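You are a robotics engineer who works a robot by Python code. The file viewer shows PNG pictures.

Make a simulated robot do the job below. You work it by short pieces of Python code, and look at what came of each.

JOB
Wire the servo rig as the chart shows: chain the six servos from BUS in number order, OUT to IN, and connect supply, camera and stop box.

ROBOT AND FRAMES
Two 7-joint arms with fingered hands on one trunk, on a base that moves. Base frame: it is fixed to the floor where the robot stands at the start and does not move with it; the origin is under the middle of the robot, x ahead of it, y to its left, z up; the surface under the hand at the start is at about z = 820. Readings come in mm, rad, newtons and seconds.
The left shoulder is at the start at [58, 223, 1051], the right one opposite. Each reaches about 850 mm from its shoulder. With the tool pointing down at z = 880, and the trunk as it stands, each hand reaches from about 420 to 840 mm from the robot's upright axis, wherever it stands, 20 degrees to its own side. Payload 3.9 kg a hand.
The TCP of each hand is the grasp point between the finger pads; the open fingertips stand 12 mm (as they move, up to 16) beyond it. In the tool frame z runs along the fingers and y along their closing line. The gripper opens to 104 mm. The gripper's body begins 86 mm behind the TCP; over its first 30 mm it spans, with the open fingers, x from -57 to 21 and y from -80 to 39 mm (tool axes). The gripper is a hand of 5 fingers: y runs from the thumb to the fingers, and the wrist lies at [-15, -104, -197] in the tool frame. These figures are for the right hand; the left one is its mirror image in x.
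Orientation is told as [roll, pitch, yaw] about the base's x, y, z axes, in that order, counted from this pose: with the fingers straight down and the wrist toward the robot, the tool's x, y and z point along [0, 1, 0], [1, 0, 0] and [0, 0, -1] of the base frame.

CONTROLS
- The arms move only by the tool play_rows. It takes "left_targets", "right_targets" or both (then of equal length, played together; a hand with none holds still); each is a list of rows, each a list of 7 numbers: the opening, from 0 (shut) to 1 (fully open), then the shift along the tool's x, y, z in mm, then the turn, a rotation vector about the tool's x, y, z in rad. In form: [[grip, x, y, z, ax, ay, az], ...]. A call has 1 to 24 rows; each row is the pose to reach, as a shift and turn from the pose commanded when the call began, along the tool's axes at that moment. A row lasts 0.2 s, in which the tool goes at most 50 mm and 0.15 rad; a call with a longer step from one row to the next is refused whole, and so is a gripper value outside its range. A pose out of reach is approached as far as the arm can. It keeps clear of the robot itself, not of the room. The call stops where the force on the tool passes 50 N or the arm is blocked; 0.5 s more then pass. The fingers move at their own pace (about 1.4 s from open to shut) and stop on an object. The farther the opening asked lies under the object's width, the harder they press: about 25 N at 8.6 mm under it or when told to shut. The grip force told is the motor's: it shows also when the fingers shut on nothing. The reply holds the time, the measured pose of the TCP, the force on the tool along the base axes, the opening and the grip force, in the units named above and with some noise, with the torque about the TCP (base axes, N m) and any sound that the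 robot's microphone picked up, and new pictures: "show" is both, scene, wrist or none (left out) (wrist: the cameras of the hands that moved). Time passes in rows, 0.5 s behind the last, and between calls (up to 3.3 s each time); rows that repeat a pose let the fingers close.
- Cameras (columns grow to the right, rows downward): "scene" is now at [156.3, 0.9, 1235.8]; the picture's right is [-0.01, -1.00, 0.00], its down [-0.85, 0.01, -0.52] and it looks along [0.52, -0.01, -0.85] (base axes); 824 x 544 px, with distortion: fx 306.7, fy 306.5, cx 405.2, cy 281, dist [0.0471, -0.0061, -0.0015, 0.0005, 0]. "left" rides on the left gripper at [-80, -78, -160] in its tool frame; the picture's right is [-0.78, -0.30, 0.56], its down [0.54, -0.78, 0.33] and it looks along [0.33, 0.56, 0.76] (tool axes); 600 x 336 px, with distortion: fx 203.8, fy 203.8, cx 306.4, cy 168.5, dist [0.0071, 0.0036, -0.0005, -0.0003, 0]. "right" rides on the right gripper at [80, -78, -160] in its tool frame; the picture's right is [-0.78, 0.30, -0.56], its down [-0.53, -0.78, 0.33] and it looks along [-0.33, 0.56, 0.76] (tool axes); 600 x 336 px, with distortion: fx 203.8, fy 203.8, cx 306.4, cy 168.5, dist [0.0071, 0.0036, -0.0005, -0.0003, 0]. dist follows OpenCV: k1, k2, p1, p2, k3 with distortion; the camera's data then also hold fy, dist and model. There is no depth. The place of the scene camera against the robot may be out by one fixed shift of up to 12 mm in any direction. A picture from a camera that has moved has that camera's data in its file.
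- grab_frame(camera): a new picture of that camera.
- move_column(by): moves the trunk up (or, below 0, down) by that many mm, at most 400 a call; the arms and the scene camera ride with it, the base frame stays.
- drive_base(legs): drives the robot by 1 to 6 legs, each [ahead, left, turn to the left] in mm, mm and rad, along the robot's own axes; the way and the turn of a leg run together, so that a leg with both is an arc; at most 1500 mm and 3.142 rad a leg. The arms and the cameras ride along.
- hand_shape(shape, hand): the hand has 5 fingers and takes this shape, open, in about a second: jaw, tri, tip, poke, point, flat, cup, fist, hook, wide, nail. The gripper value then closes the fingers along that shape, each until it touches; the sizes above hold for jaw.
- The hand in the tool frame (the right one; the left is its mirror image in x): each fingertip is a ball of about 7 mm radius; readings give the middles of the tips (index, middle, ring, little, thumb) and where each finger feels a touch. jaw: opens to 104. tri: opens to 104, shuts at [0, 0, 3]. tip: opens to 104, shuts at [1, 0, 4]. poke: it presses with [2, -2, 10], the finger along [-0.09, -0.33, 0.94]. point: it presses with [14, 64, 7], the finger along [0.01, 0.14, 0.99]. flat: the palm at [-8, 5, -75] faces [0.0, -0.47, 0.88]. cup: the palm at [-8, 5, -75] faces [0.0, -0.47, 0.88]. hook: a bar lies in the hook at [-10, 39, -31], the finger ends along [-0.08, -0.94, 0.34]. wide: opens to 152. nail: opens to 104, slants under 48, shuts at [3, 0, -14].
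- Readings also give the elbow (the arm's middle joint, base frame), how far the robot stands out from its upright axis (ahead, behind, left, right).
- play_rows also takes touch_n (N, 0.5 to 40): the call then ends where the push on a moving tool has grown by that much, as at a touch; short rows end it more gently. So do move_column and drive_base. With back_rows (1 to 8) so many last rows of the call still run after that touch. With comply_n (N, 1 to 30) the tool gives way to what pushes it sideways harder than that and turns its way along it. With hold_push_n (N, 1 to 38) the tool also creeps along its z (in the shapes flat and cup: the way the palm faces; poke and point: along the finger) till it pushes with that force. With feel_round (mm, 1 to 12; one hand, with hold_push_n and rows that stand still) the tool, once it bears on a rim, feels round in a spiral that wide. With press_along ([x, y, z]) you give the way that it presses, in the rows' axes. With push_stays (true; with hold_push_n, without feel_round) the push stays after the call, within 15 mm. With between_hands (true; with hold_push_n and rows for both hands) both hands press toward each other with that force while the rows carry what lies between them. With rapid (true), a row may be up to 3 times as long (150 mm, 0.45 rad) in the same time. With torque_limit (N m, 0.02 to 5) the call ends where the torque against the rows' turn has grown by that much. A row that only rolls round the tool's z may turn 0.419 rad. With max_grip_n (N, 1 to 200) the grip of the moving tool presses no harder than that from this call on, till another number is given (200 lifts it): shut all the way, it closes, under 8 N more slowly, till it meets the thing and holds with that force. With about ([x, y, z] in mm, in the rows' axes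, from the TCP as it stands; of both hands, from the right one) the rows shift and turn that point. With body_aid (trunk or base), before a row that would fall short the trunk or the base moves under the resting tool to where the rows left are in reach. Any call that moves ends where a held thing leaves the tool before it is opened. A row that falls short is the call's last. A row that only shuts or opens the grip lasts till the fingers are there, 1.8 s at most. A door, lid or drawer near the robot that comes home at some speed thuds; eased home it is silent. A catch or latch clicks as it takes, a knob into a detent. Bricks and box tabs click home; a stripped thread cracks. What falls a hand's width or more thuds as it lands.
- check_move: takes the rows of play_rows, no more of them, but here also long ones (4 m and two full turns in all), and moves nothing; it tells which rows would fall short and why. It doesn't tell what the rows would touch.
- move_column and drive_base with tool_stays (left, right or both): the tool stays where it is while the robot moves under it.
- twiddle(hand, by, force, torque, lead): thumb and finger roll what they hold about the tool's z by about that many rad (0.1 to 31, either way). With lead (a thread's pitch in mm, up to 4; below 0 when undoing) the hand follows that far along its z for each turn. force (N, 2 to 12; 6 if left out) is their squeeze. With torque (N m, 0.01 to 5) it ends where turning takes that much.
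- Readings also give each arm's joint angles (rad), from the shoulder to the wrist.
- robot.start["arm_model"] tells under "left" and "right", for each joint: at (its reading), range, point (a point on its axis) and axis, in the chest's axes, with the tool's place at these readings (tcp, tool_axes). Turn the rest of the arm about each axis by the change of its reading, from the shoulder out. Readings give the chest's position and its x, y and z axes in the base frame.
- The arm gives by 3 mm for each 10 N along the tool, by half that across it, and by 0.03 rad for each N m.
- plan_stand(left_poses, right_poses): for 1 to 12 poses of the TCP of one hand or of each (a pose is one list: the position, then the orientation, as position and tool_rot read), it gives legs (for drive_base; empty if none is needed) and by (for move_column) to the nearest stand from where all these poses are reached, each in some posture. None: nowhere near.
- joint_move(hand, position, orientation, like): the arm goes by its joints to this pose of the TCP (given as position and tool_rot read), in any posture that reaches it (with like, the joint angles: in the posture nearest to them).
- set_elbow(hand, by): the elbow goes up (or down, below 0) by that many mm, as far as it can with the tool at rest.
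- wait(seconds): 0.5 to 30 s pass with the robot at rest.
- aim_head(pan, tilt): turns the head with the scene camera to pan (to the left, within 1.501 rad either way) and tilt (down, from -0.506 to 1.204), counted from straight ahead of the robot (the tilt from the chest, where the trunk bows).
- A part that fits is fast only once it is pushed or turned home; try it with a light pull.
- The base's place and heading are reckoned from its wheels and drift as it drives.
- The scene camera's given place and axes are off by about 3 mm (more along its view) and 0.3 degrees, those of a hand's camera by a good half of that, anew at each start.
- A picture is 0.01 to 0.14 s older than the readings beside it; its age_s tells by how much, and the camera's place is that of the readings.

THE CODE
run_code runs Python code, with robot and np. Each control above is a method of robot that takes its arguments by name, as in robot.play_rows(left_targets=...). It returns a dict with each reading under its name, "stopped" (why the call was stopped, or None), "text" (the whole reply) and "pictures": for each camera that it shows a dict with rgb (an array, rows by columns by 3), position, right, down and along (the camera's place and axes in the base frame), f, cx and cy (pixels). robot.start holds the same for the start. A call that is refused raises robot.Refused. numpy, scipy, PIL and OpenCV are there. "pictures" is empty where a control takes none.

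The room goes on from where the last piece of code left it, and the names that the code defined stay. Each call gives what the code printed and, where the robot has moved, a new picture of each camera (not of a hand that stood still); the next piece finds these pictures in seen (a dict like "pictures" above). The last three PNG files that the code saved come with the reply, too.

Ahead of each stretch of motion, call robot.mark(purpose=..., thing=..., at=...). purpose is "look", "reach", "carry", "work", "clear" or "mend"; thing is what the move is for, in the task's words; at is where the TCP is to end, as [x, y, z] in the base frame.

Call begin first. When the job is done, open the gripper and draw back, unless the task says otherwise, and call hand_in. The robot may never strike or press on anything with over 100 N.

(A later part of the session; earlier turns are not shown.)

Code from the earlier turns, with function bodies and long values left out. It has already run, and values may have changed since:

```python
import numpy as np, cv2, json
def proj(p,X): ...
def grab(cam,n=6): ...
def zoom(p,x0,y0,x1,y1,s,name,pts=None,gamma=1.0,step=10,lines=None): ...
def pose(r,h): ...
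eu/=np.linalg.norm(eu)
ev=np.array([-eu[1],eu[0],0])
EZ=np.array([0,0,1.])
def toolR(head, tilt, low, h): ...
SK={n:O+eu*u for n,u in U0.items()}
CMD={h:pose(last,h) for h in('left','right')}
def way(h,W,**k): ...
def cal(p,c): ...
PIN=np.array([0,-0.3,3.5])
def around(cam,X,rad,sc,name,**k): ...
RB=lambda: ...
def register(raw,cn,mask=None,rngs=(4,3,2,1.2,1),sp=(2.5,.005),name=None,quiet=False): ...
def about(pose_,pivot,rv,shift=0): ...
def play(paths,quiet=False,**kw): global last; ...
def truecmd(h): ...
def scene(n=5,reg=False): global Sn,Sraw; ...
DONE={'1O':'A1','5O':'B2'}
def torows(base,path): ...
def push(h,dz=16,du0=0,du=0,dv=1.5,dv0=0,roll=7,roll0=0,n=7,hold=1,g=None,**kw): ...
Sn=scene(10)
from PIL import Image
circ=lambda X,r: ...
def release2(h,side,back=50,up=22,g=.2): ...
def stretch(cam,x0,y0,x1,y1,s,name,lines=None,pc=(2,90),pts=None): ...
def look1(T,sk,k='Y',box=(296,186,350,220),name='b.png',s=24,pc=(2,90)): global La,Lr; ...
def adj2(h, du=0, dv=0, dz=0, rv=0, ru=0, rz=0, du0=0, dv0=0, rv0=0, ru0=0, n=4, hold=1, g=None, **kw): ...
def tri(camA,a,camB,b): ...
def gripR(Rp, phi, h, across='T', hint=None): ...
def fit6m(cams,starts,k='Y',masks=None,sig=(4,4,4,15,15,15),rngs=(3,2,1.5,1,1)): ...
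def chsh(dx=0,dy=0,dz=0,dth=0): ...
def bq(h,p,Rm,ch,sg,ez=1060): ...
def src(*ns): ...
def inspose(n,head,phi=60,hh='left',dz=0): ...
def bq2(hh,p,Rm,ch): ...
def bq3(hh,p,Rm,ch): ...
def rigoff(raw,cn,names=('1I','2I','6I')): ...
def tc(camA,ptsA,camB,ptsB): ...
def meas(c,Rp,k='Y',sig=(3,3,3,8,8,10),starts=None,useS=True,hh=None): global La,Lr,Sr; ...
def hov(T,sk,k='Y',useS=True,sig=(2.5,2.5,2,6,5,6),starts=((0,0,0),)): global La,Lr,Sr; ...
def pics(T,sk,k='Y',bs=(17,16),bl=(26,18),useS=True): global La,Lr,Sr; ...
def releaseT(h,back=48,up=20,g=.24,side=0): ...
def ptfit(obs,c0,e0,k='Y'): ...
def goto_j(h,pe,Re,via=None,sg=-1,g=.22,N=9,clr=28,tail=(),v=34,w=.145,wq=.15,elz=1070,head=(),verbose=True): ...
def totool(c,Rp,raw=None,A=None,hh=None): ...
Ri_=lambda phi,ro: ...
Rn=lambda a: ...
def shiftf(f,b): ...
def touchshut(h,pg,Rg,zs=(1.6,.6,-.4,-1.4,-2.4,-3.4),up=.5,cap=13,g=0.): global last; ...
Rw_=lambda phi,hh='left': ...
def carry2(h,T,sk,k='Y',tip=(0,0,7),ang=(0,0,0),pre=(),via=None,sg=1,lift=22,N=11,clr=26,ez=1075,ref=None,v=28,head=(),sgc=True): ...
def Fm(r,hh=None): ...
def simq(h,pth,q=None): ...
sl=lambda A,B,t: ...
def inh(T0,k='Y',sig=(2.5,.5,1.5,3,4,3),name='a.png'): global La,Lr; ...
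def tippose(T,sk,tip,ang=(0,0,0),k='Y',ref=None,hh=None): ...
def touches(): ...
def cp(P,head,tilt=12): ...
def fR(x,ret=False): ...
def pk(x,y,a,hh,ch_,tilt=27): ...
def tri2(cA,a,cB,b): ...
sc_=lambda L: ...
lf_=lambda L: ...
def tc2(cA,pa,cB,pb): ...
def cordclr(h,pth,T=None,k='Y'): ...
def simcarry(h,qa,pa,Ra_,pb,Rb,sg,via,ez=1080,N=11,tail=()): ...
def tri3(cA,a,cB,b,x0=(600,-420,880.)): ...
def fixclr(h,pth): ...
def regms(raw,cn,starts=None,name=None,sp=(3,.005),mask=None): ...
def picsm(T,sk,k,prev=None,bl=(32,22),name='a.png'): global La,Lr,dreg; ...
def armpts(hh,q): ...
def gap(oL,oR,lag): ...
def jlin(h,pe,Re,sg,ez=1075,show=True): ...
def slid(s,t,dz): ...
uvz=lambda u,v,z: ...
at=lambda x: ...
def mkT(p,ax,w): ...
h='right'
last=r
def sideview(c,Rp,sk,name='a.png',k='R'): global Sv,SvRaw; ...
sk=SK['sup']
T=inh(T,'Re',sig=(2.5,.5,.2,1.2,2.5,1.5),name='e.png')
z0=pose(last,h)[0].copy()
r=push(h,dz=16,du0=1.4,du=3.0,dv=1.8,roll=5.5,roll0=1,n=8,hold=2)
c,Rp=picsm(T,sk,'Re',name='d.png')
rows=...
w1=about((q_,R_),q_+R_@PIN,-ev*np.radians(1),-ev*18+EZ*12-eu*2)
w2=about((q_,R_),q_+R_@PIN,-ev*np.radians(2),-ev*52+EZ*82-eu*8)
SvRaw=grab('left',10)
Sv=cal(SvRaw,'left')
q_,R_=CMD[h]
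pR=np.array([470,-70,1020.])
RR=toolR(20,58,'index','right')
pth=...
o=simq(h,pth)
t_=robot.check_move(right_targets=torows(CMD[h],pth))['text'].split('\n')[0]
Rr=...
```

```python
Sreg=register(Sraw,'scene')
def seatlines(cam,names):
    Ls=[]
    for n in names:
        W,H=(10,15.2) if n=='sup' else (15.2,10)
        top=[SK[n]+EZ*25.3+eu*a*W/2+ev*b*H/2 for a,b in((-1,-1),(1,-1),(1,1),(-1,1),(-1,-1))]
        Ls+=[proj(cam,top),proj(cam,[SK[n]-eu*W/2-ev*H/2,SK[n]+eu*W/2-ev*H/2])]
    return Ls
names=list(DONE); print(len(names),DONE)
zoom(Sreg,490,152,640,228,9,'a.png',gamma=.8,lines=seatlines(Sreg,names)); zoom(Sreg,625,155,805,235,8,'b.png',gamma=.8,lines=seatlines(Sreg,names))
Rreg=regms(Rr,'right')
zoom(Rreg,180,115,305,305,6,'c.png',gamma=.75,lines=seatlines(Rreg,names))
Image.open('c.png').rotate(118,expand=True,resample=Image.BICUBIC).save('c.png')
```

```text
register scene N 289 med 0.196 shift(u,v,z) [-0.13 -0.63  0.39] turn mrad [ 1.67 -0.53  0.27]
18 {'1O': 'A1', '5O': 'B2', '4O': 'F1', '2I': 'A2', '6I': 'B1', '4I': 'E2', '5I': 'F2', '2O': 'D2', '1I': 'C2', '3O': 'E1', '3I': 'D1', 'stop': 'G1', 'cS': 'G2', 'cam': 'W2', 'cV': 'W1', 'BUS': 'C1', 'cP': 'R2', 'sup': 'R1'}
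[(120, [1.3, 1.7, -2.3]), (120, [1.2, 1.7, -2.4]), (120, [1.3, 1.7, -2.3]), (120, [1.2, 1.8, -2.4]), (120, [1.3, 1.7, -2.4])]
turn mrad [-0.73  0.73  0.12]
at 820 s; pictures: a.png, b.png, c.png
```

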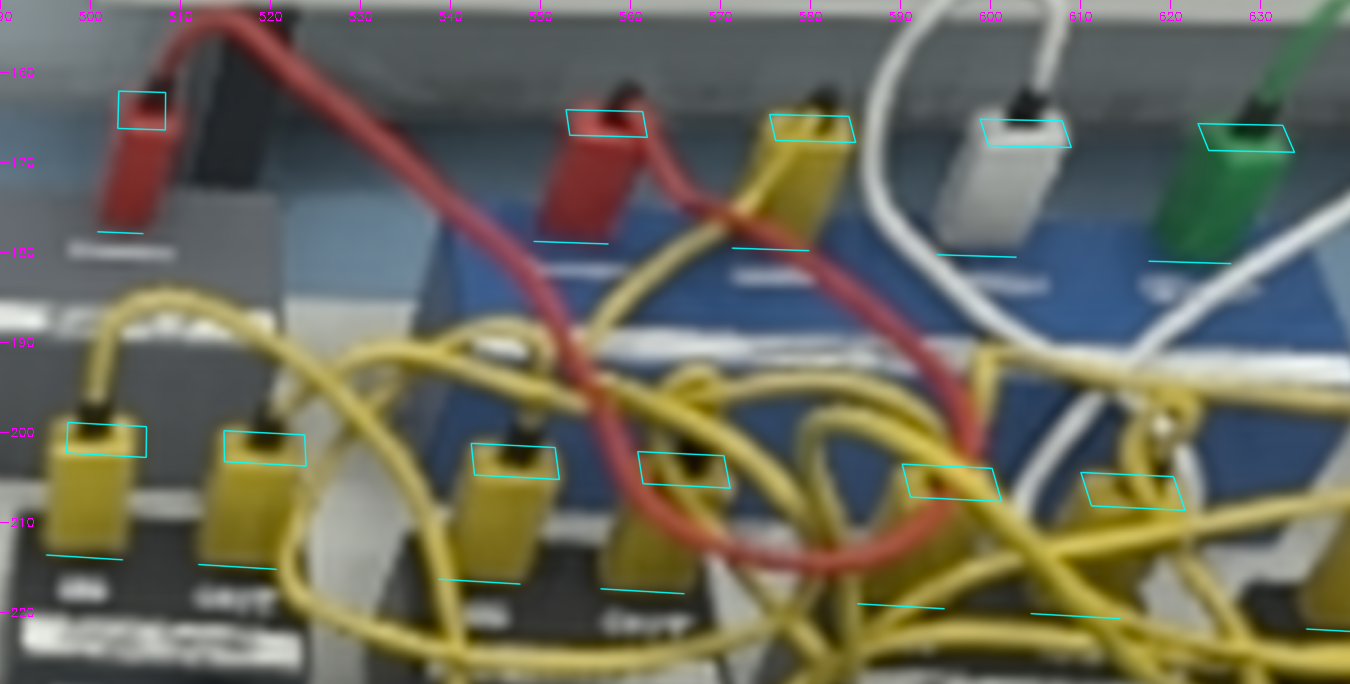

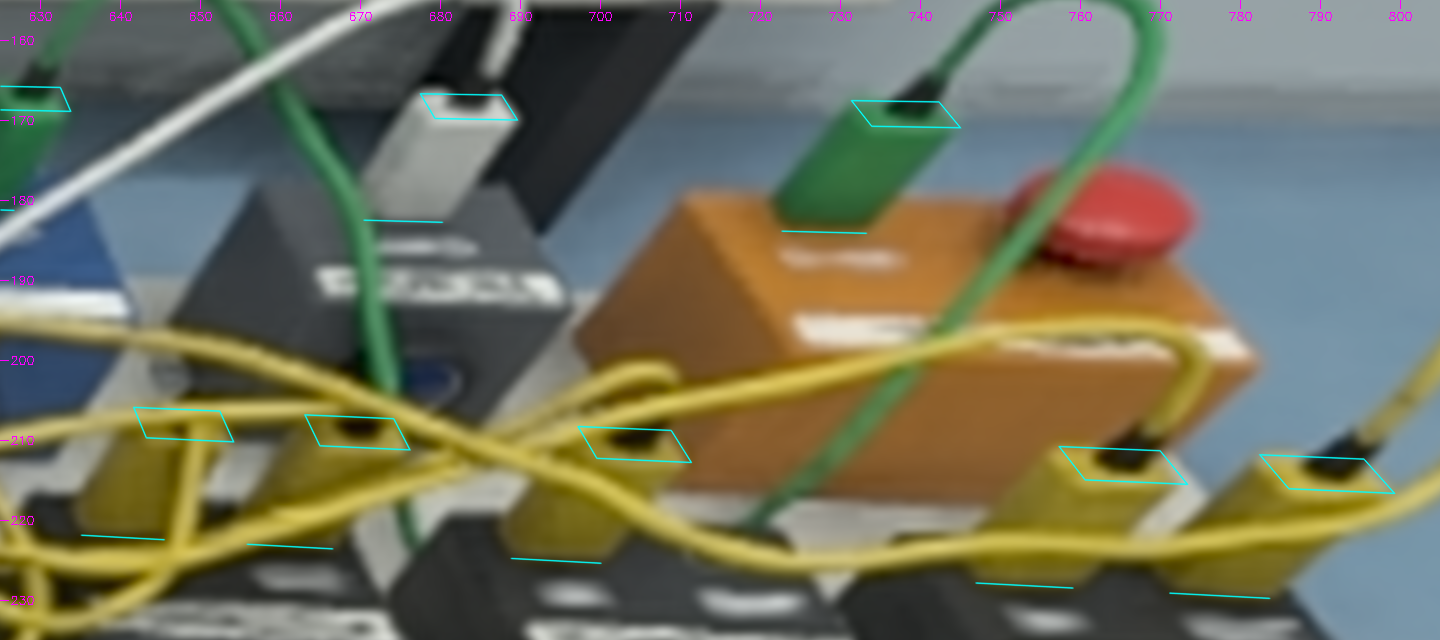

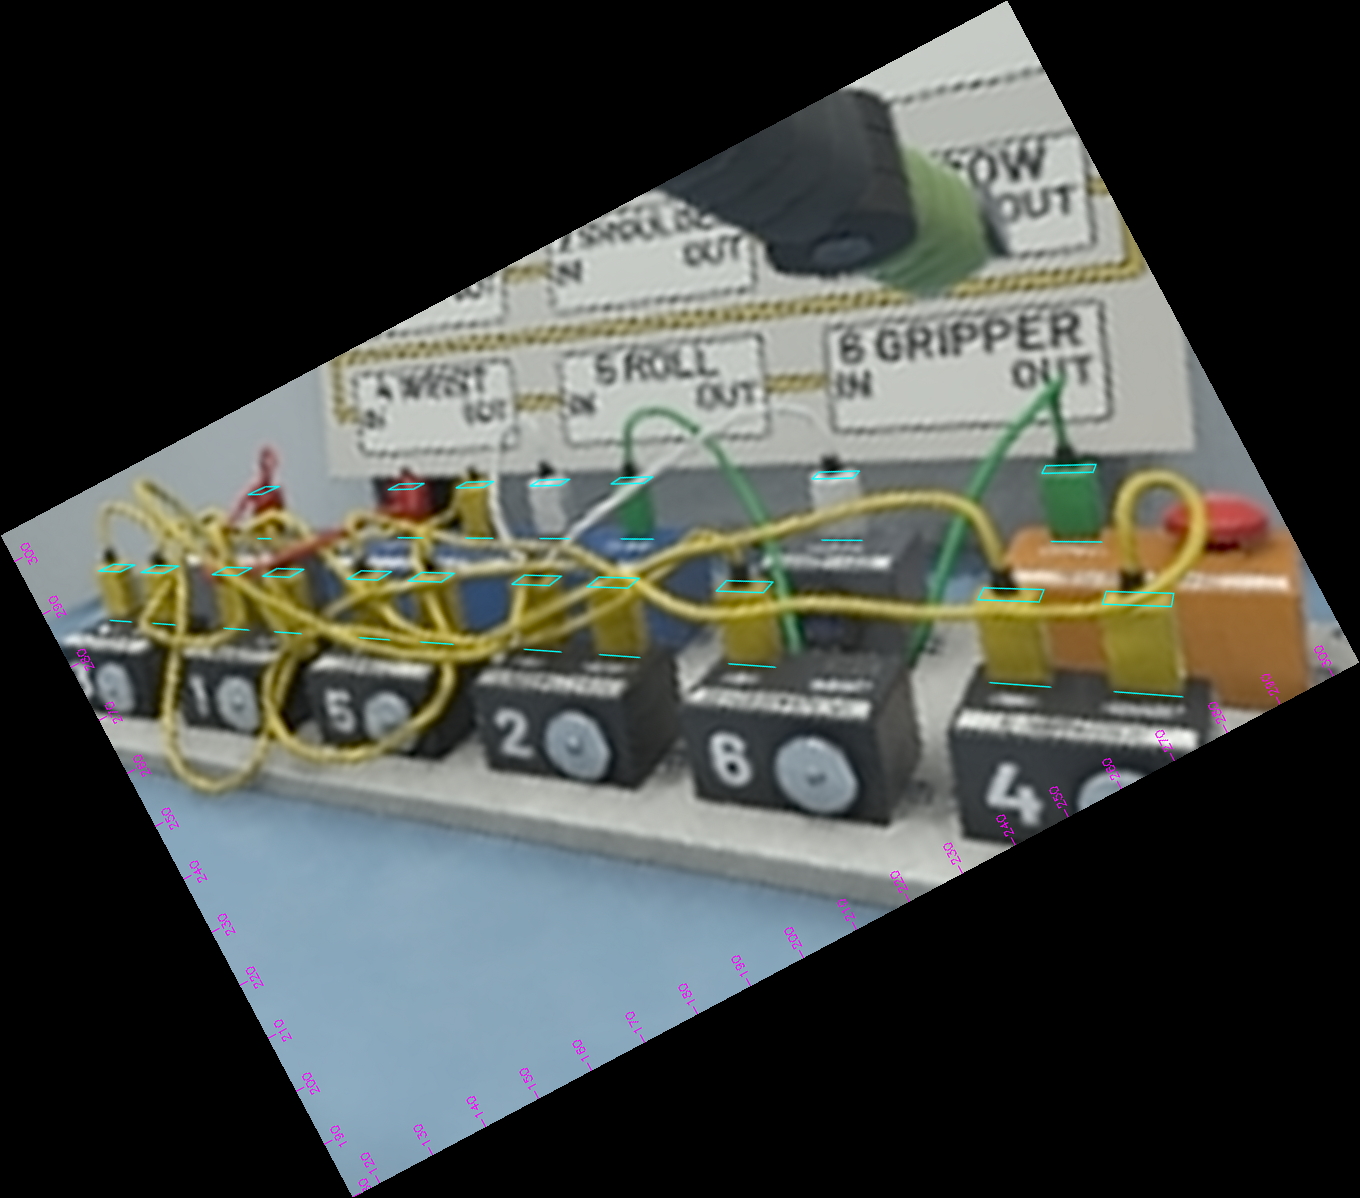

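Request:
hand_in()

```text
Handed in.
```

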